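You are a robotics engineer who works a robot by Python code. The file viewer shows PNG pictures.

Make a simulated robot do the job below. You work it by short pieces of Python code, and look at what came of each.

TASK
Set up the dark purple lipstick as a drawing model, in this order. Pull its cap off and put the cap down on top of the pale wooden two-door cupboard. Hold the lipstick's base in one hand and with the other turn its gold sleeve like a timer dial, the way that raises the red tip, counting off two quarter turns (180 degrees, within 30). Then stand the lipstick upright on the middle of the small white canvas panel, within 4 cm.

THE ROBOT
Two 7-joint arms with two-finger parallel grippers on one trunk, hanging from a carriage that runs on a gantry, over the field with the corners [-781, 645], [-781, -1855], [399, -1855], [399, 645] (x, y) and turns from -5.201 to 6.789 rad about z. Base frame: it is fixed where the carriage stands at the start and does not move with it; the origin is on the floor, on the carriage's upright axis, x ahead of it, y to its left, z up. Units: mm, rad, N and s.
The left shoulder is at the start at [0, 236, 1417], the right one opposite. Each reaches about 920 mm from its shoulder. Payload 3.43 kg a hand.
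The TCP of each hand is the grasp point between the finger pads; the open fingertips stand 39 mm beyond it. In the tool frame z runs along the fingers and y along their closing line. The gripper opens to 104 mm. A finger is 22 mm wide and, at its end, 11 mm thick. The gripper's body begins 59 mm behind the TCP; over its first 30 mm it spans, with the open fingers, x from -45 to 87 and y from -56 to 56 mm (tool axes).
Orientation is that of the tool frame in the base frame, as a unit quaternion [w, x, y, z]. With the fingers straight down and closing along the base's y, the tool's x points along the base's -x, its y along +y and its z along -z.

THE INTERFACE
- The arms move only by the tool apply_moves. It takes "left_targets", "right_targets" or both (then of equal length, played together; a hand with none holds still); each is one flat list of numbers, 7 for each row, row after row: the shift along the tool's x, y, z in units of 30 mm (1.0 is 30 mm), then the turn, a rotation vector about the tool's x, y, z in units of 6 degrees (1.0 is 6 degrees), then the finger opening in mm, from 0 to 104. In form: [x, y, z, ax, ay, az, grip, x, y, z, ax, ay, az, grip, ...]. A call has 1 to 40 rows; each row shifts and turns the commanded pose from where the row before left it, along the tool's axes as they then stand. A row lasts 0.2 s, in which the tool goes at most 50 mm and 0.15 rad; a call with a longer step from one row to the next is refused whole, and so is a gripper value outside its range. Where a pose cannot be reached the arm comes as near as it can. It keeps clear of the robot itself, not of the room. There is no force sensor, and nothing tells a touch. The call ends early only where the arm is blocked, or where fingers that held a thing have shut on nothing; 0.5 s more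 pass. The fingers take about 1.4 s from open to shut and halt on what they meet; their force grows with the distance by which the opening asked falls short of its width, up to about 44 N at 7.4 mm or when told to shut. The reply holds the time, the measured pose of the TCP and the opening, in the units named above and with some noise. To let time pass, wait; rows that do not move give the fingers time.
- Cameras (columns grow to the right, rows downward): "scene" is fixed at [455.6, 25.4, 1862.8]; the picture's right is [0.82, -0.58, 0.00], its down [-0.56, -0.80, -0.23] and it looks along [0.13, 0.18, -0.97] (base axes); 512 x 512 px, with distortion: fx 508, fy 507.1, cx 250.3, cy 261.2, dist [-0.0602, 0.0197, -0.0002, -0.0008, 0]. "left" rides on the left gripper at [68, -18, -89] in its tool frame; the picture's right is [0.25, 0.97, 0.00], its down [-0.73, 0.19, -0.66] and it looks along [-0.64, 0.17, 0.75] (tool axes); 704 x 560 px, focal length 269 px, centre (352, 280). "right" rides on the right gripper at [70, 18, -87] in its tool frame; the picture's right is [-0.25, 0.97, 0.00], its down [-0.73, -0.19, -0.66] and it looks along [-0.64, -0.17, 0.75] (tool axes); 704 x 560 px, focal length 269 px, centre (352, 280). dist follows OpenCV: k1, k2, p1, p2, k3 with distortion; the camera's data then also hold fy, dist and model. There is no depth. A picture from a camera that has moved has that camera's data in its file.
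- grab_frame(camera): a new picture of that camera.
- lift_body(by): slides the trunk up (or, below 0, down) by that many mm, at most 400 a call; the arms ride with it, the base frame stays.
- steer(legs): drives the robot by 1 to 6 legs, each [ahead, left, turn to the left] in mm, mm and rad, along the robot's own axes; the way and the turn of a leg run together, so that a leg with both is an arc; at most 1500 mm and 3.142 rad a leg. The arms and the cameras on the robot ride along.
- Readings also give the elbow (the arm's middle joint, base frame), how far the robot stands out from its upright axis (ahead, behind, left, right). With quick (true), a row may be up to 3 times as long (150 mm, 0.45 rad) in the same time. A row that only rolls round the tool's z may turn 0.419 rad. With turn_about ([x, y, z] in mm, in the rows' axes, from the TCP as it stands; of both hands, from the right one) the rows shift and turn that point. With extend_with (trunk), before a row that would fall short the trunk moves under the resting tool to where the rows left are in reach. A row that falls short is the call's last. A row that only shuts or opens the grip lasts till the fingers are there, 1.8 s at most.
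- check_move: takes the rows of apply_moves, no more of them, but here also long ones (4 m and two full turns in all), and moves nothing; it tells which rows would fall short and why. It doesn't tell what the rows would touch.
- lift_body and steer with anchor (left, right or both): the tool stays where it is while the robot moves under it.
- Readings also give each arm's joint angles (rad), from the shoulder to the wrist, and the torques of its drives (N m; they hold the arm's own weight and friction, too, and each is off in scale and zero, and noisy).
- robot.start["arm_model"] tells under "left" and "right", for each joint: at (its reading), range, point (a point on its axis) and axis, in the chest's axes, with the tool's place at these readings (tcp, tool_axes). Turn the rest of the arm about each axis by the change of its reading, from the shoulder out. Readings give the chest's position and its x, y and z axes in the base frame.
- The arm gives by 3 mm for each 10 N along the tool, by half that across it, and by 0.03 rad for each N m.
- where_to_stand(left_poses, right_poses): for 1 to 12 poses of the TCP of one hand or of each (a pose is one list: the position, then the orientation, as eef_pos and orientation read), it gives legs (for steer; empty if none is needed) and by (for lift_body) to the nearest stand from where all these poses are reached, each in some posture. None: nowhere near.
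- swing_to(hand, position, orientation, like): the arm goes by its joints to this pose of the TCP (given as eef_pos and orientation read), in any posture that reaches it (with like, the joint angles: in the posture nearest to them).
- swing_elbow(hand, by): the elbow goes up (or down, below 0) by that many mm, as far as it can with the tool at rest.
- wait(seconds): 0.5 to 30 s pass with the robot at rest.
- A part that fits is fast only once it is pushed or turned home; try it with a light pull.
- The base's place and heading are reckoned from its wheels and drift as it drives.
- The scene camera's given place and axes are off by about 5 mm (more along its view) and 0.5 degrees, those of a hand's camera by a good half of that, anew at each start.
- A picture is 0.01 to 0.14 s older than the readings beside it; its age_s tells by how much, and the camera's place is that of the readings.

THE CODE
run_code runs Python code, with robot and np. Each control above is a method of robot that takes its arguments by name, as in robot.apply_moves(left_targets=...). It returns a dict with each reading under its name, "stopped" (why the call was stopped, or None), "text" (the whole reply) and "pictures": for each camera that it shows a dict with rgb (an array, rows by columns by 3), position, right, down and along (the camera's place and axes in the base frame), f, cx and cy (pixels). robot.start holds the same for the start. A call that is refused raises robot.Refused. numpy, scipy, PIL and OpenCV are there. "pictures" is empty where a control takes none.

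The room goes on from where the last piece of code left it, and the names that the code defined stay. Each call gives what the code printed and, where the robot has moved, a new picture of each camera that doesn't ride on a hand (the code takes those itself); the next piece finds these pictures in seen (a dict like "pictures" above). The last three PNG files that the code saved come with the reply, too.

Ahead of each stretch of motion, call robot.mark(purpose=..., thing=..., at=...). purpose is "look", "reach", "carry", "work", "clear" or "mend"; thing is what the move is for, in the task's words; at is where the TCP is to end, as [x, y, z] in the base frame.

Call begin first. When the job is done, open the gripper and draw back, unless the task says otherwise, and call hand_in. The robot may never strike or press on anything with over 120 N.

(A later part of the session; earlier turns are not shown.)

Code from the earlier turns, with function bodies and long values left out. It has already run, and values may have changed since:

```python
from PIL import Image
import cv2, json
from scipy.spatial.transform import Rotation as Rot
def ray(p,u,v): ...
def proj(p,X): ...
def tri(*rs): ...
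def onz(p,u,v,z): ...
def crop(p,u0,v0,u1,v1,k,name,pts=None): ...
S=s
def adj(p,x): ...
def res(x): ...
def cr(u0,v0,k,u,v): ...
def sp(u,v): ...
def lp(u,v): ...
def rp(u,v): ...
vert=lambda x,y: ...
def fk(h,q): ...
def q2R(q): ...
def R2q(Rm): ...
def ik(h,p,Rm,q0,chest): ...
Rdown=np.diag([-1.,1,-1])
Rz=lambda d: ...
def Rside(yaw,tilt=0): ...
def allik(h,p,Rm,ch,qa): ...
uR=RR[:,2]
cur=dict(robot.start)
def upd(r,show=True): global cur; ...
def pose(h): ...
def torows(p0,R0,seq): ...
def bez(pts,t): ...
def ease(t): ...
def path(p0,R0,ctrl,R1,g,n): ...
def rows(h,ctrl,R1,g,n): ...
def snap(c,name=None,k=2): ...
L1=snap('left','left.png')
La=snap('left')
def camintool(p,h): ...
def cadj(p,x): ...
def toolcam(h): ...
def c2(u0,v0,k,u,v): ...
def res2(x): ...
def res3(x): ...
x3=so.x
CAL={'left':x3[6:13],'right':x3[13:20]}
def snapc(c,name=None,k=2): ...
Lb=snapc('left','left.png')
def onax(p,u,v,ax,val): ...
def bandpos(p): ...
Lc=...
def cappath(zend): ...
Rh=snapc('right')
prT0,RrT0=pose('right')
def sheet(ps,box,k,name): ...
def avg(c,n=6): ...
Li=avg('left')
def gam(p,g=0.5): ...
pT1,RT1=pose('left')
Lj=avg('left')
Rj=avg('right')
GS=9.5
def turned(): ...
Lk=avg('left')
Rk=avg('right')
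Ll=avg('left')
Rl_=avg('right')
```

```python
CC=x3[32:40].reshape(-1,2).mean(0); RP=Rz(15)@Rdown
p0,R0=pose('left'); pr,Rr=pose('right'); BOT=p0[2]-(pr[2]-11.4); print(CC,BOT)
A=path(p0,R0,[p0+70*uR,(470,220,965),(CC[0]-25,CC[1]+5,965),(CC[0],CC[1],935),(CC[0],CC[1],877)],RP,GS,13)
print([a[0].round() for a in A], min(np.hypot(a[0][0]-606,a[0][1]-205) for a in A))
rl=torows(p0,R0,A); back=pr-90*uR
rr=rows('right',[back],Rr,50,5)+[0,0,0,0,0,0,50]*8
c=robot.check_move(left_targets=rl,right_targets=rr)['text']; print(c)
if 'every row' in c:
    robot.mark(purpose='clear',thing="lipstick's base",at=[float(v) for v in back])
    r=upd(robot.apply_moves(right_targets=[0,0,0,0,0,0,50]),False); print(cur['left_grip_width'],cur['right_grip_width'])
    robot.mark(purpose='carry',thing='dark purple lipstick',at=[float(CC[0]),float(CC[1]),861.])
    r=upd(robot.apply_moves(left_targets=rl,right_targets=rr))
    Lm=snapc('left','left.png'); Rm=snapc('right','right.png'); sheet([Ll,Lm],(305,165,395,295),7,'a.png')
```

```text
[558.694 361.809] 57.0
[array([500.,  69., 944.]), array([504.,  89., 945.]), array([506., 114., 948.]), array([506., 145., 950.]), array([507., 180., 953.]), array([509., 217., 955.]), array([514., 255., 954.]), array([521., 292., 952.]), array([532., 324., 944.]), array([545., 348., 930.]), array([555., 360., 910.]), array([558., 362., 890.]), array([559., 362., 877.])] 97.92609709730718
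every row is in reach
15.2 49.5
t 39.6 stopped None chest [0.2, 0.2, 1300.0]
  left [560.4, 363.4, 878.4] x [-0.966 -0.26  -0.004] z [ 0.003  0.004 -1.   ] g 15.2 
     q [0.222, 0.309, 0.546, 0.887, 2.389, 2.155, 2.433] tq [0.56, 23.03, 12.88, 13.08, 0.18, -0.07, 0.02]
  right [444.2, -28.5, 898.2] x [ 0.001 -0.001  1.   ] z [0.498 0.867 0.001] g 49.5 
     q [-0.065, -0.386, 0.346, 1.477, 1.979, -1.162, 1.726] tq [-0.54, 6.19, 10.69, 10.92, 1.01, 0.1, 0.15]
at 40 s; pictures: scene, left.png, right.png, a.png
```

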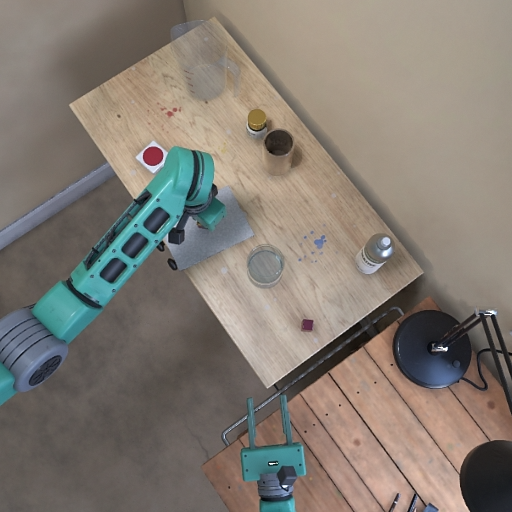

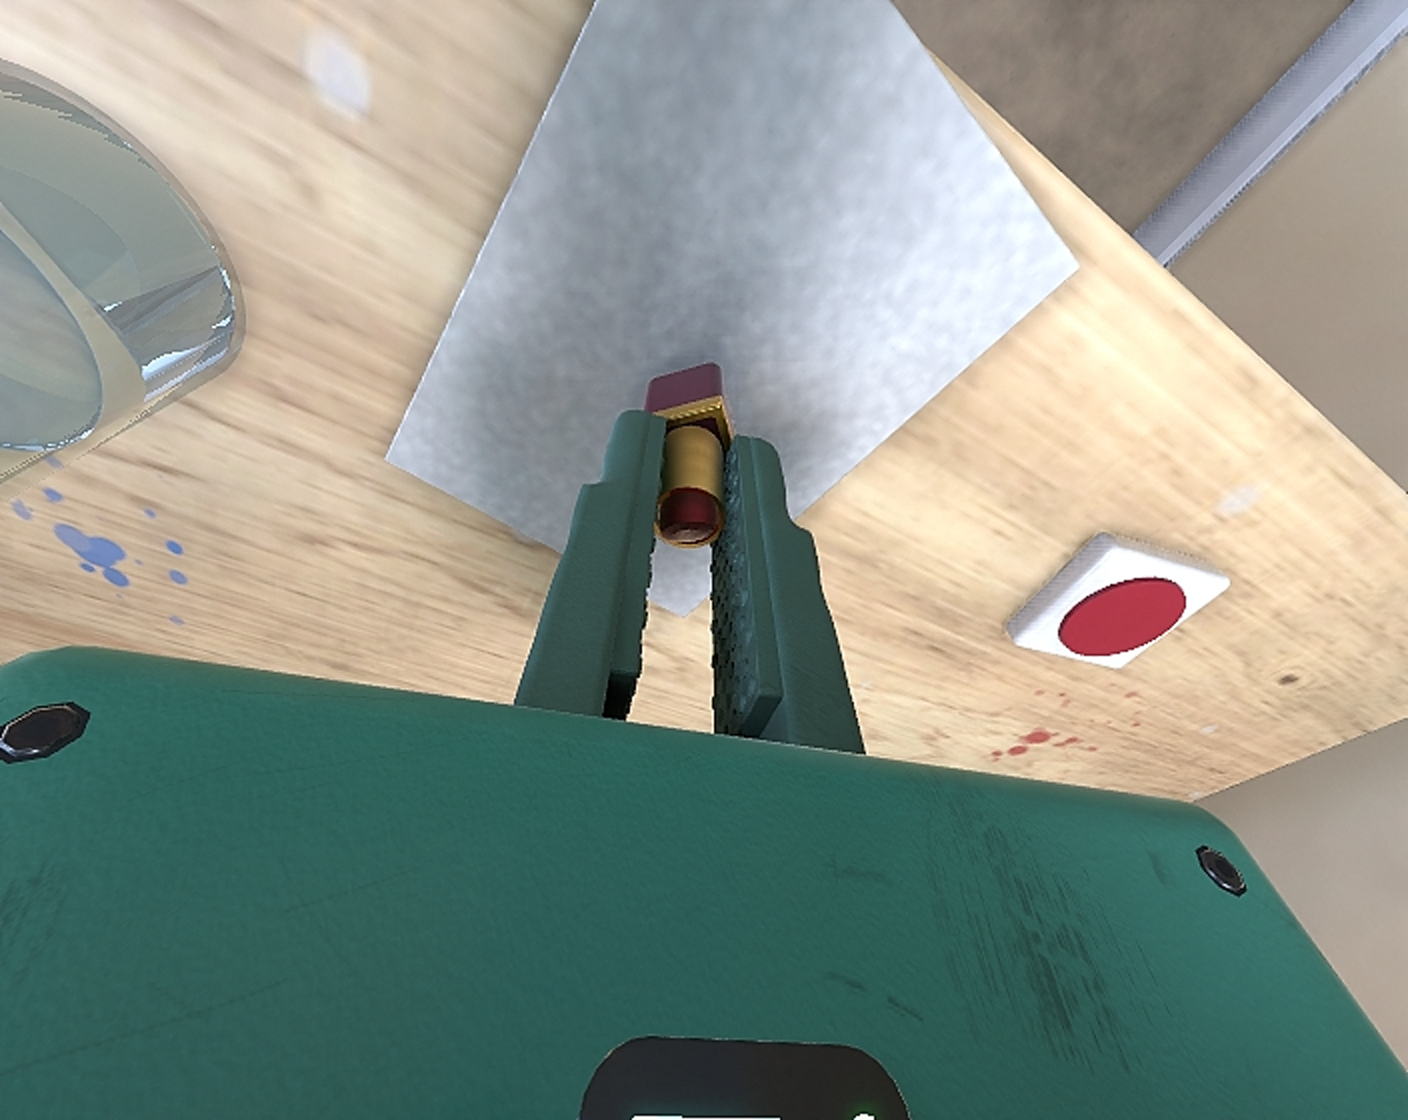

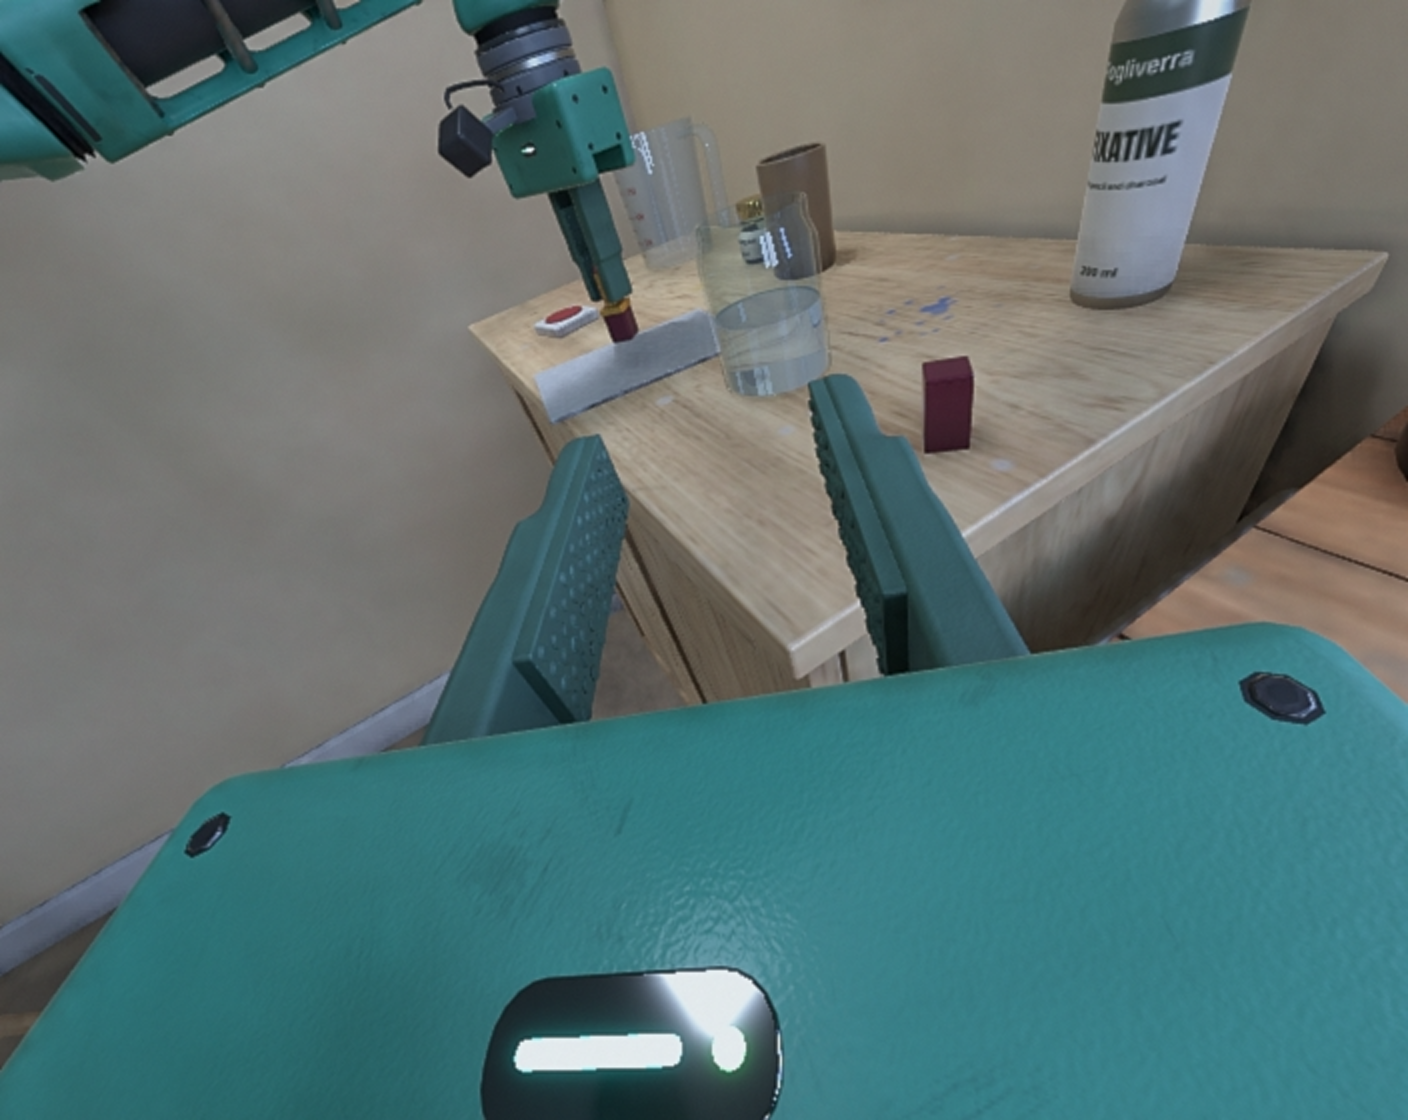

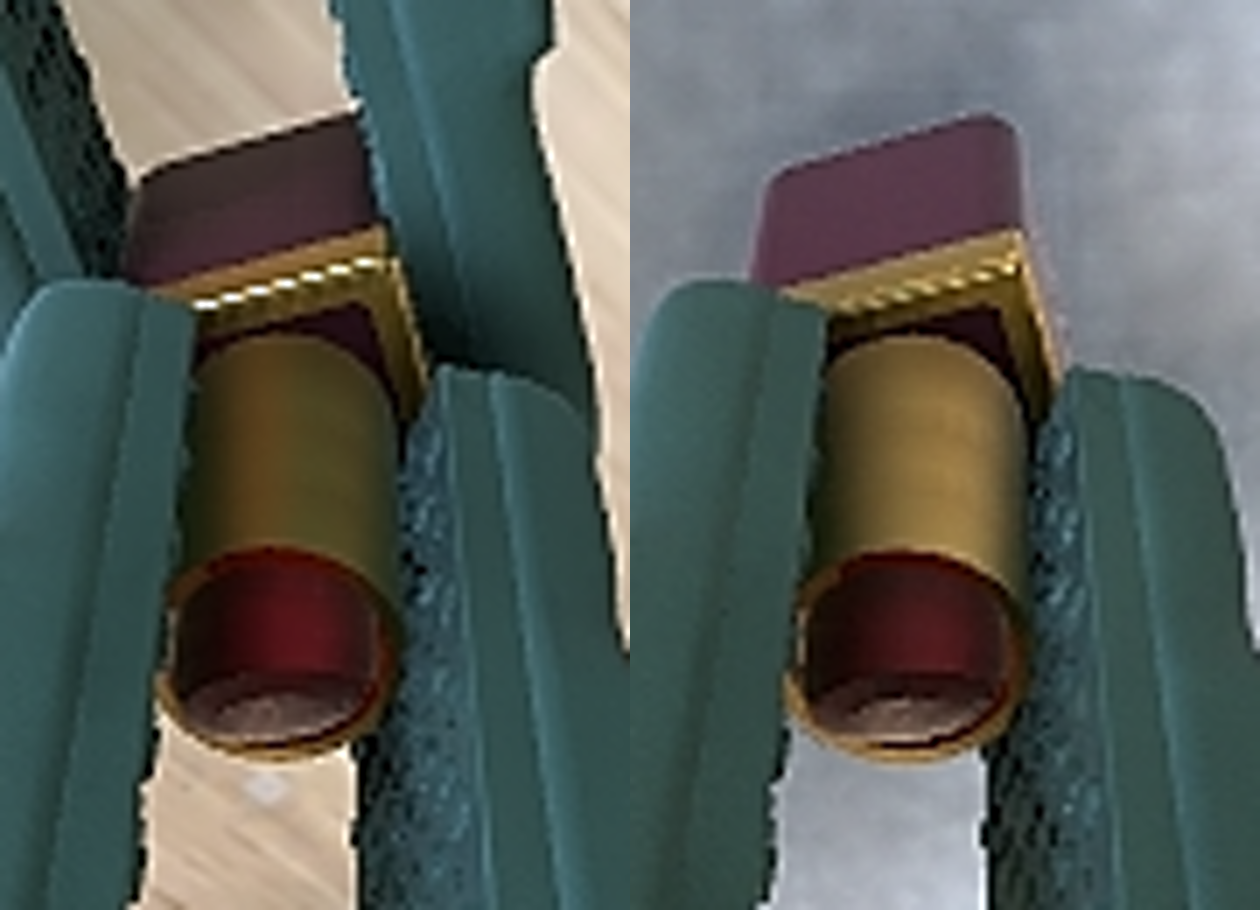

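```python
h=lambda p,u,v: ray(p,u/2-.5,v/2-.5)
L1c=cadj(L1,CAL['left']); Lac=cadj(La,CAL['left'])
a=tri(h(Lm,1079,267),h(L1c,809,506),h(Rm,534,375)); b=tri(h(Lm,386,458),h(L1c,571,615),h(Lac,1003,560),h(Lc,1203,463),h(Lb,1128,630)); c=tri(h(Lm,684,617),h(L1c,709,655),h(Lac,1163,621),h(Lb,1257,734))
print(a,b,c,(a[0]+b[0])/2)
print(tri(h(Lm,338,75),h(Lb,1213,469),h(Rm,665,401)))
```

```text
(array([481.3, 440.5, 802.3]), [0.8, 1.9, 1.7]) (array([627.7, 284.8, 808.3]), [6.0, 1.7, 7.9, 5.5, 18.1]) (array([656.8, 412.2, 804.2]), [1.3, 0.6, 1.2, 0.6]) [554.5  362.65 805.3 ]
(array([540.3, 258.1, 800. ]), [0.1, 1.4, 1.4])
at 40 s; pictures: none, as the robot has not moved
```

```python
r=upd(robot.apply_moves(left_targets=sum([[0,0,d/30,0,0,0,GS] for d in [8,5,3,1.8]],[])))
Ln=snapc('left'); Rn=avg('right'); sheet([Lm,Ln],(295,155,405,295),6,'a.png'); crop(Rn,255,110,375,220,9,'b.png')
```

```text
t 40.7 stopped None chest [0.0, 0.1, 1300.0]
  left [559.6, 363.2, 861.4] x [-0.966 -0.26  -0.004] z [ 0.003  0.004 -1.   ] g 15.2 
     q [0.222, 0.318, 0.508, 0.878, 2.421, 2.098, 2.466] tq [0.57, 23.04, 12.79, 12.09, 0.03, -0.07, -0.05]
  right [444.0, -28.7, 898.2] x [ 0.001 -0.001  1.   ] z [0.498 0.867 0.001] g 49.5 
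     q [-0.065, -0.386, 0.346, 1.477, 1.979, -1.162, 1.726] tq [-0.74, 6.29, 11.16, 10.65, 0.96, 0.15, 0.14]
at 41 s; pictures: scene, a.png, b.png
```

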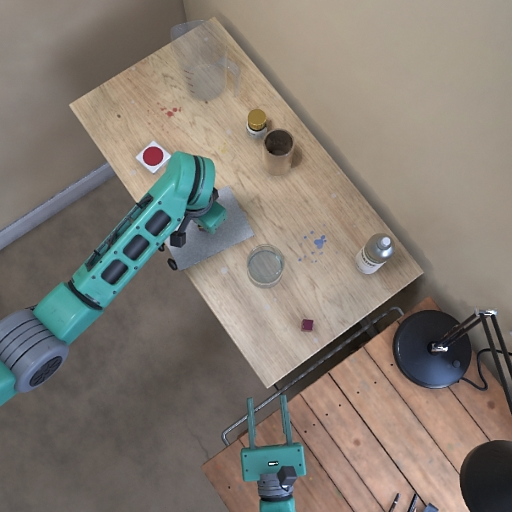

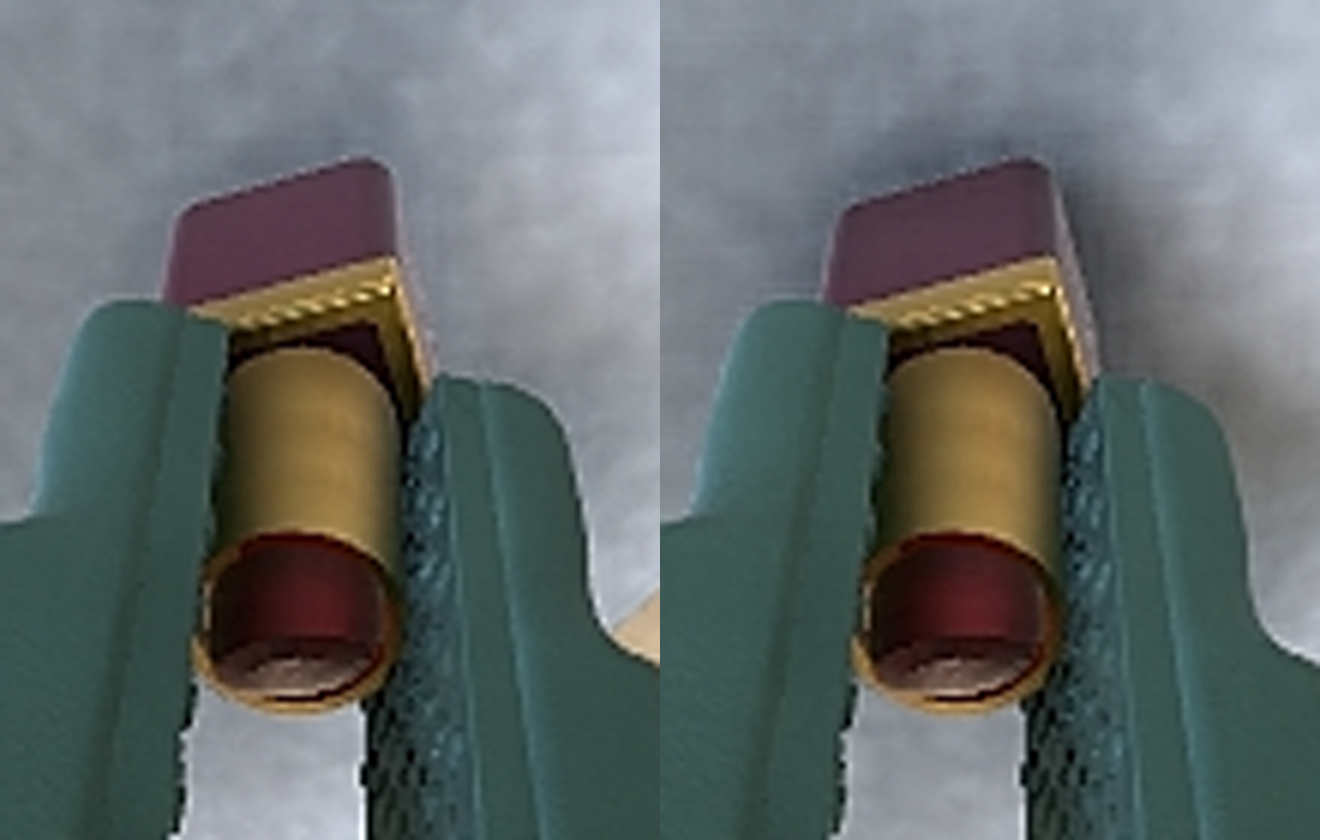

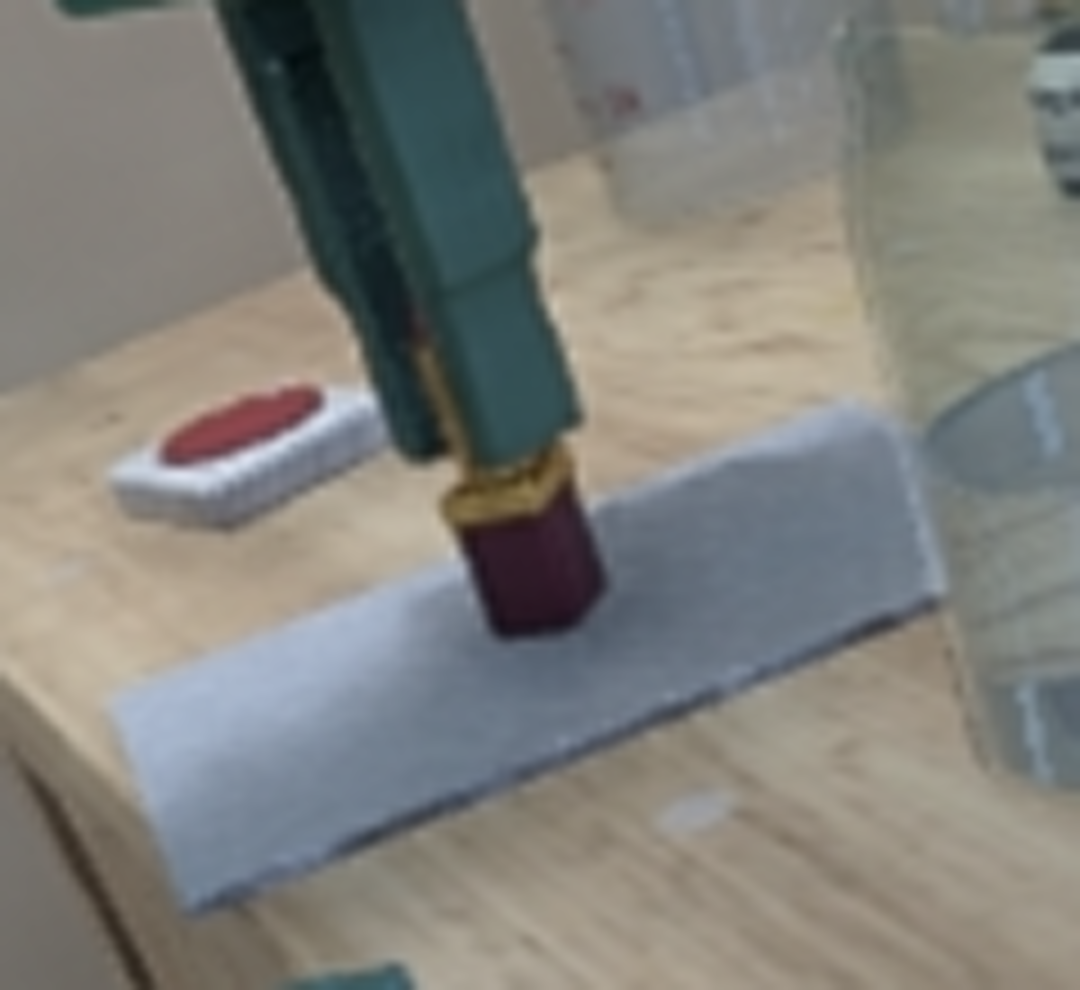

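```python
r=upd(robot.apply_moves(left_targets=[0,0,1.4/30,0,0,0,GS]))
p0,R0=pose('left'); end=np.array([490.,345,975])
robot.mark(purpose='clear',thing='dark purple lipstick',at=[float(v) for v in end])
A=path(p0,R0,[p0+[0,0,75],p0+[0,0,115],end],R0,50,8); print([a[0].round() for a in A])
r=upd(robot.apply_moves(left_targets=[0,0,0,0,0,0,50]+torows(p0,R0,A)))
Lo=snapc('left','left.png'); Ro=avg('right'); crop(Ro,240,80,520,250,5,'b.png')
So=adj(snap('scene'),x3[:6]); Image.fromarray(np.hstack([cv2.resize(p['rgb'][0:400,60:512],None,fx=2,fy=2,interpolation=cv2.INTER_CUBIC) for p in [S,So]])).save('c.png')
```

```text
t 41.0 stopped None chest [0.1, 0.2, 1300.0]
  left [559.9, 363.4, 861.3] x [-0.966 -0.26  -0.003] z [ 0.001  0.004 -1.   ] g 15.2 
     q [0.222, 0.321, 0.506, 0.874, 2.423, 2.098, 2.468] tq [0.34, 21.78, 12.22, 11.03, 0.1, -0.12, -0.09]
  right [444.1, -28.6, 898.2] x [-0.001 -0.002  1.   ] z [0.495 0.869 0.002] g 49.5 
     q [-0.065, -0.386, 0.346, 1.477, 1.979, -1.162, 1.726] tq [-0.48, 5.74, 11.03, 10.22, 1.0, 0.13, 0.11]
[array([560., 363., 872.]), array([560., 363., 891.]), array([559., 363., 914.]), array([553., 362., 941.]), array([539., 358., 963.]), array([518., 352., 973.]), array([501., 348., 975.]), array([490., 345., 975.])]
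t 44.1 stopped None chest [0.2, -0.1, 1299.8]
  left [489.3, 344.5, 972.1] x [-0.968 -0.25  -0.004] z [ 0.003  0.004 -1.   ] g 50.3 
     q [0.218, -0.07, 0.993, 1.061, 2.065, 2.613, 2.103] tq [1.01, 19.14, 13.07, 12.06, -0.02, 0.01, -0.11]
  right [444.3, -28.8, 898.3] x [ 0.    -0.003  1.   ] z [0.499 0.866 0.003] g 49.5 
     q [-0.065, -0.368, 0.311, 1.496, 1.977, -1.162, 1.73] tq [-1.0, 5.42, 11.36, 11.1, 0.87, 0.23, 0.13]
at 44 s; pictures: scene, left.png, b.png, c.png
```

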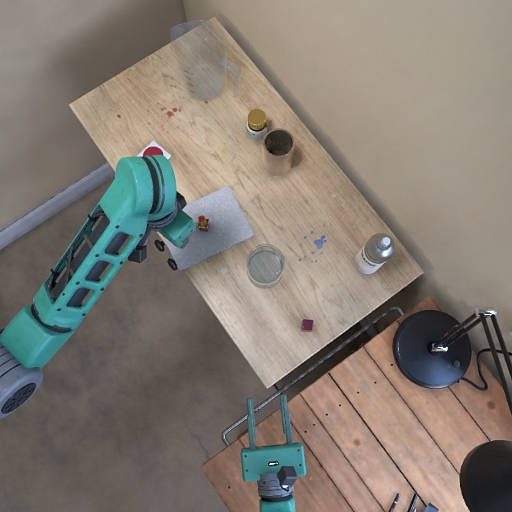

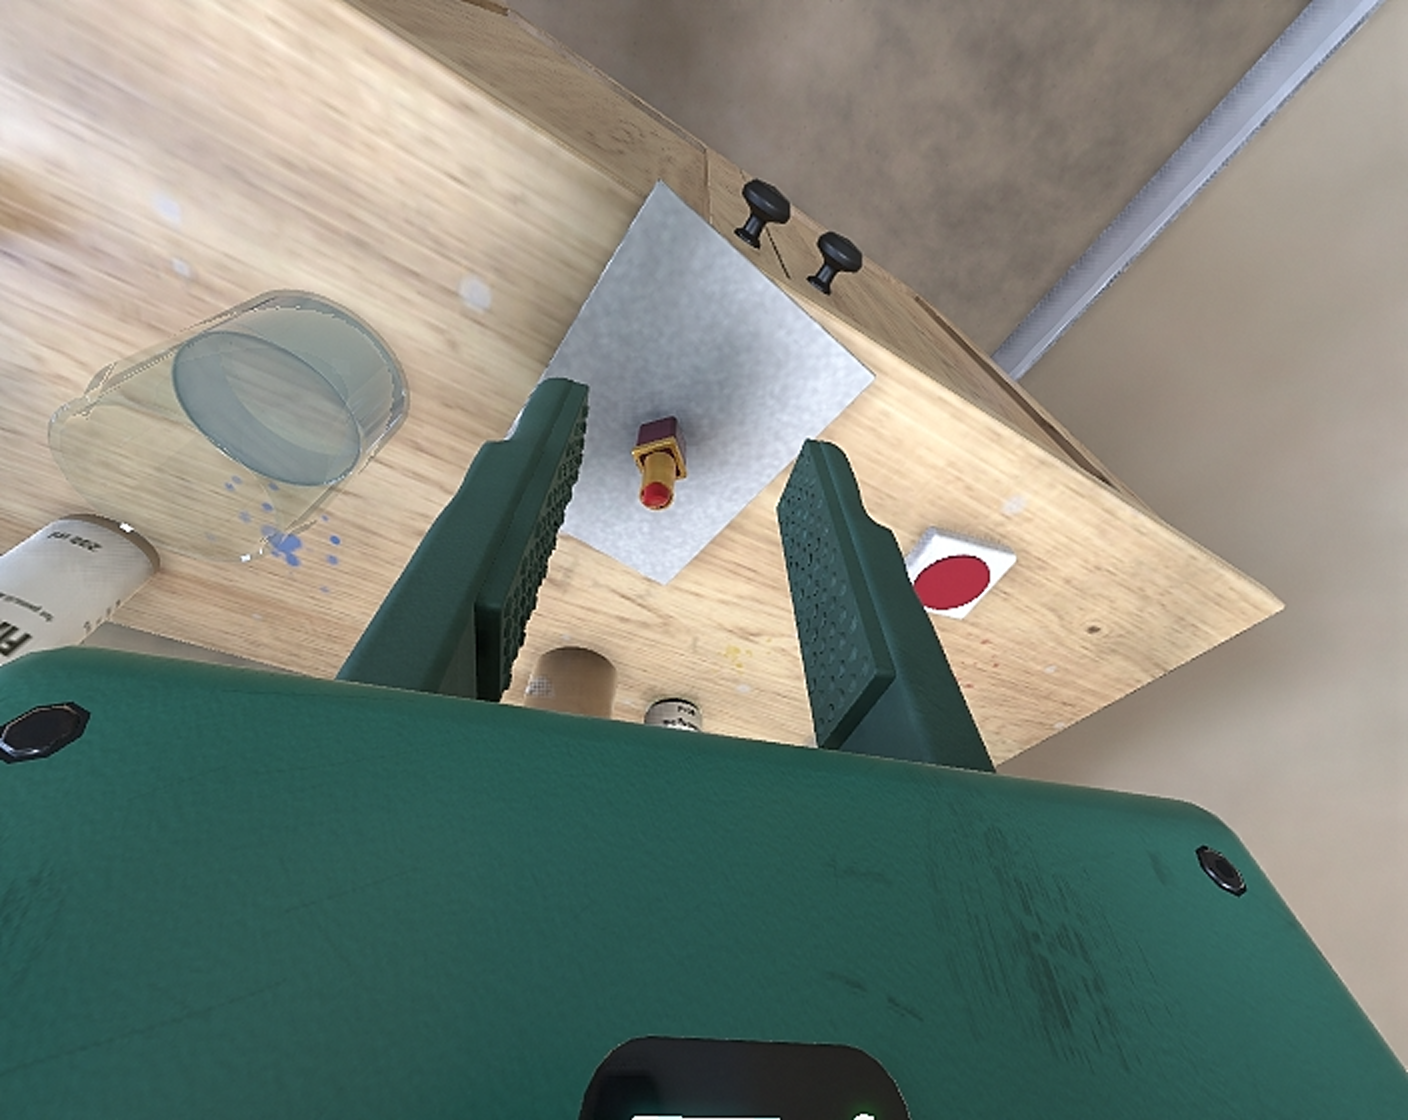

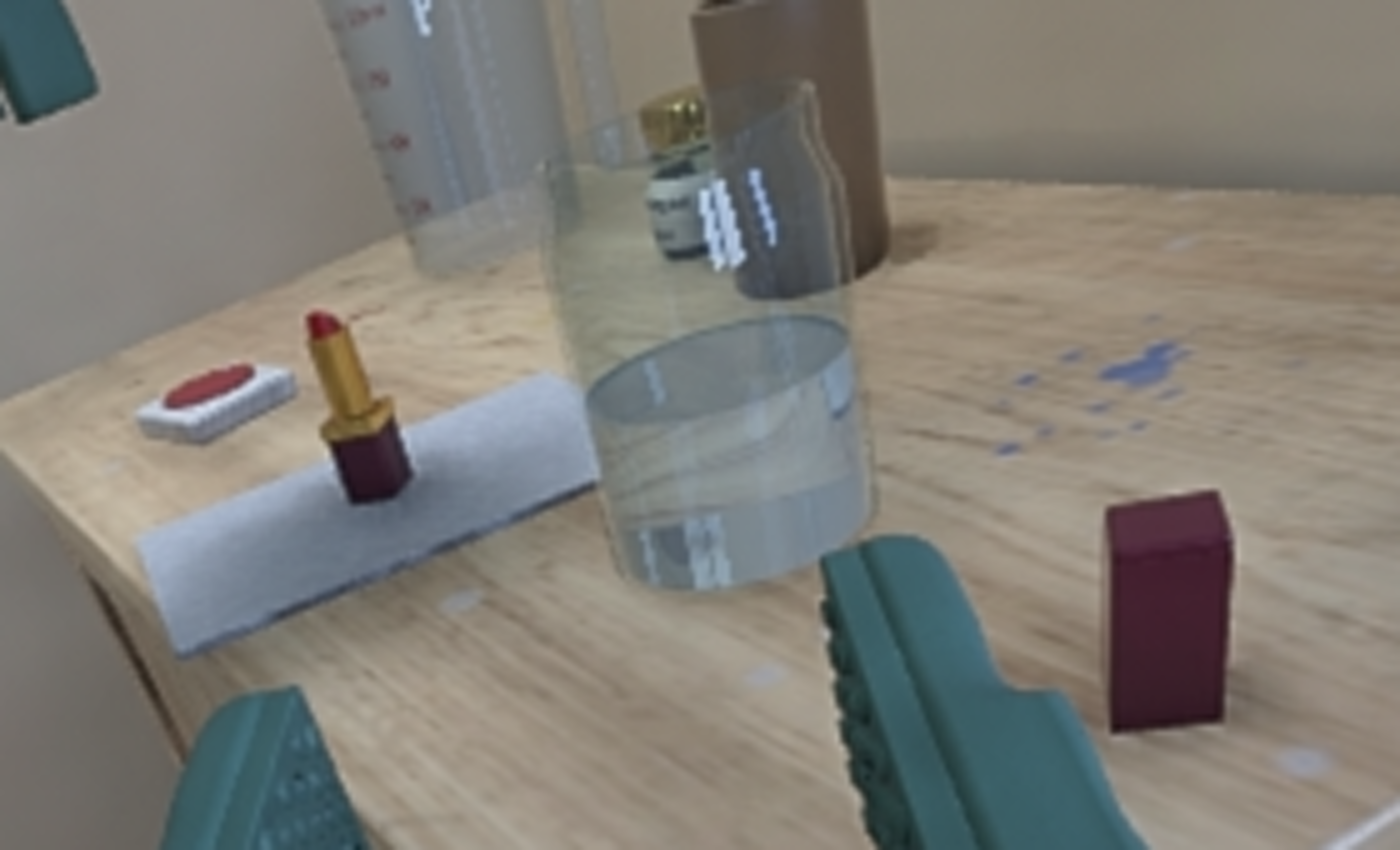

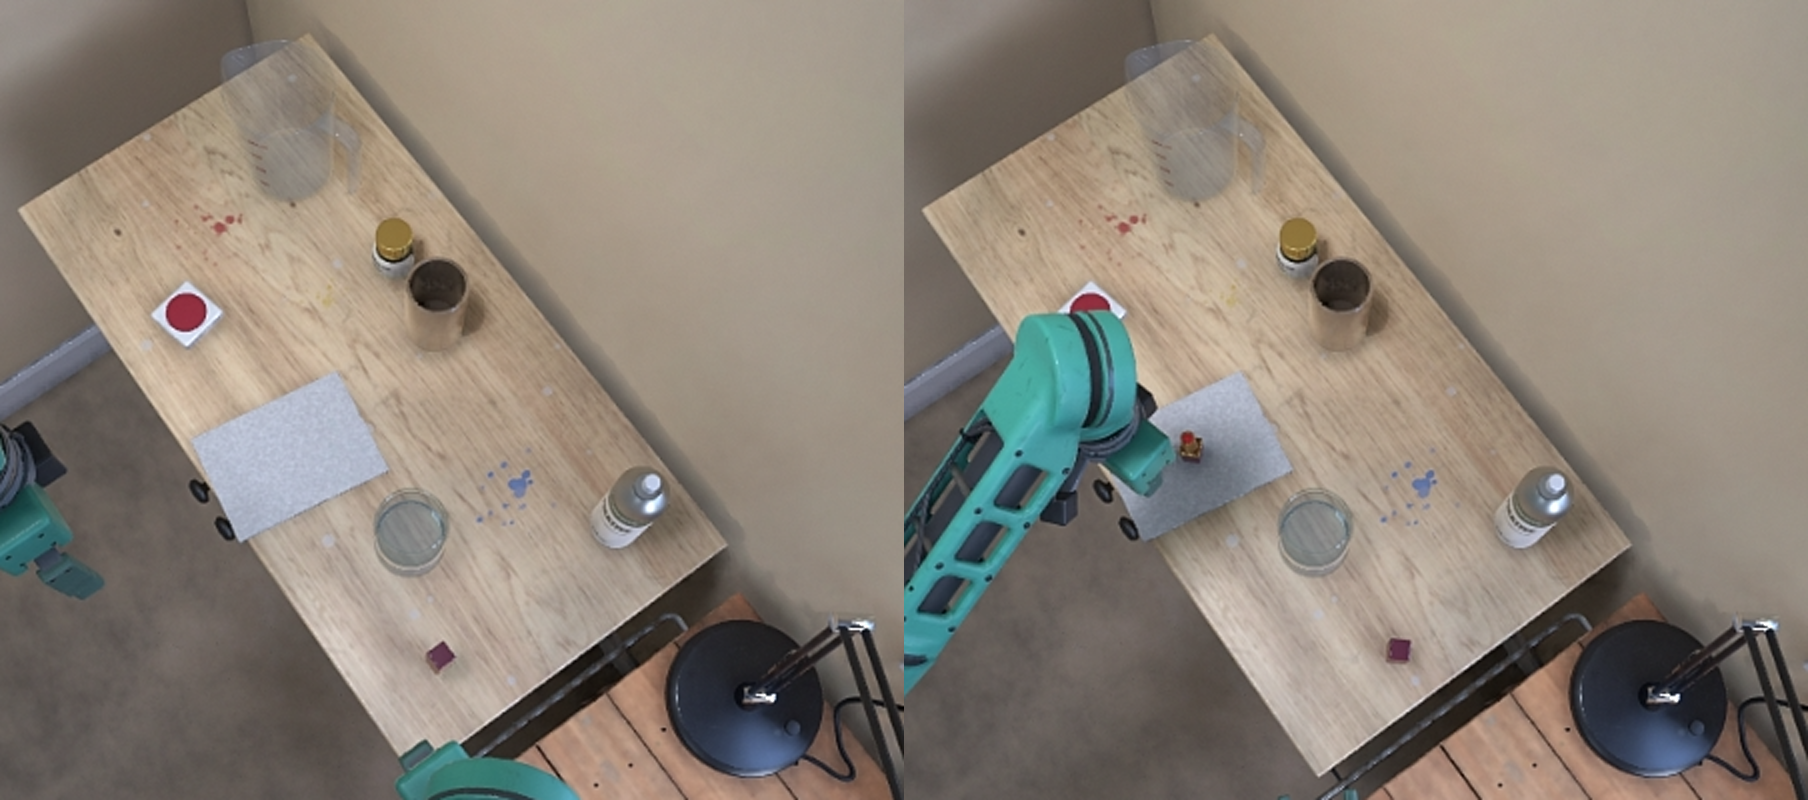

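```python
c=(onz(Lo,660/2-.5,180/2-.5,804)+onz(Lo,664/2-.5,585/2-.5,804))/2
t=tri(h(Lo,656,496),ray(Ro,*cr(240,80,5,326,334)))
print(c,t,np.linalg.norm((t[0]-c)[:2]))
```

```text
[558.05 361.15 804.  ] (array([560.3, 362.2, 859. ]), [0.8, 0.8]) 2.4829418035870323
at 44 s; pictures: none, as the robot has not moved
```

Request:
hand_in()

```text
Handed in.
```

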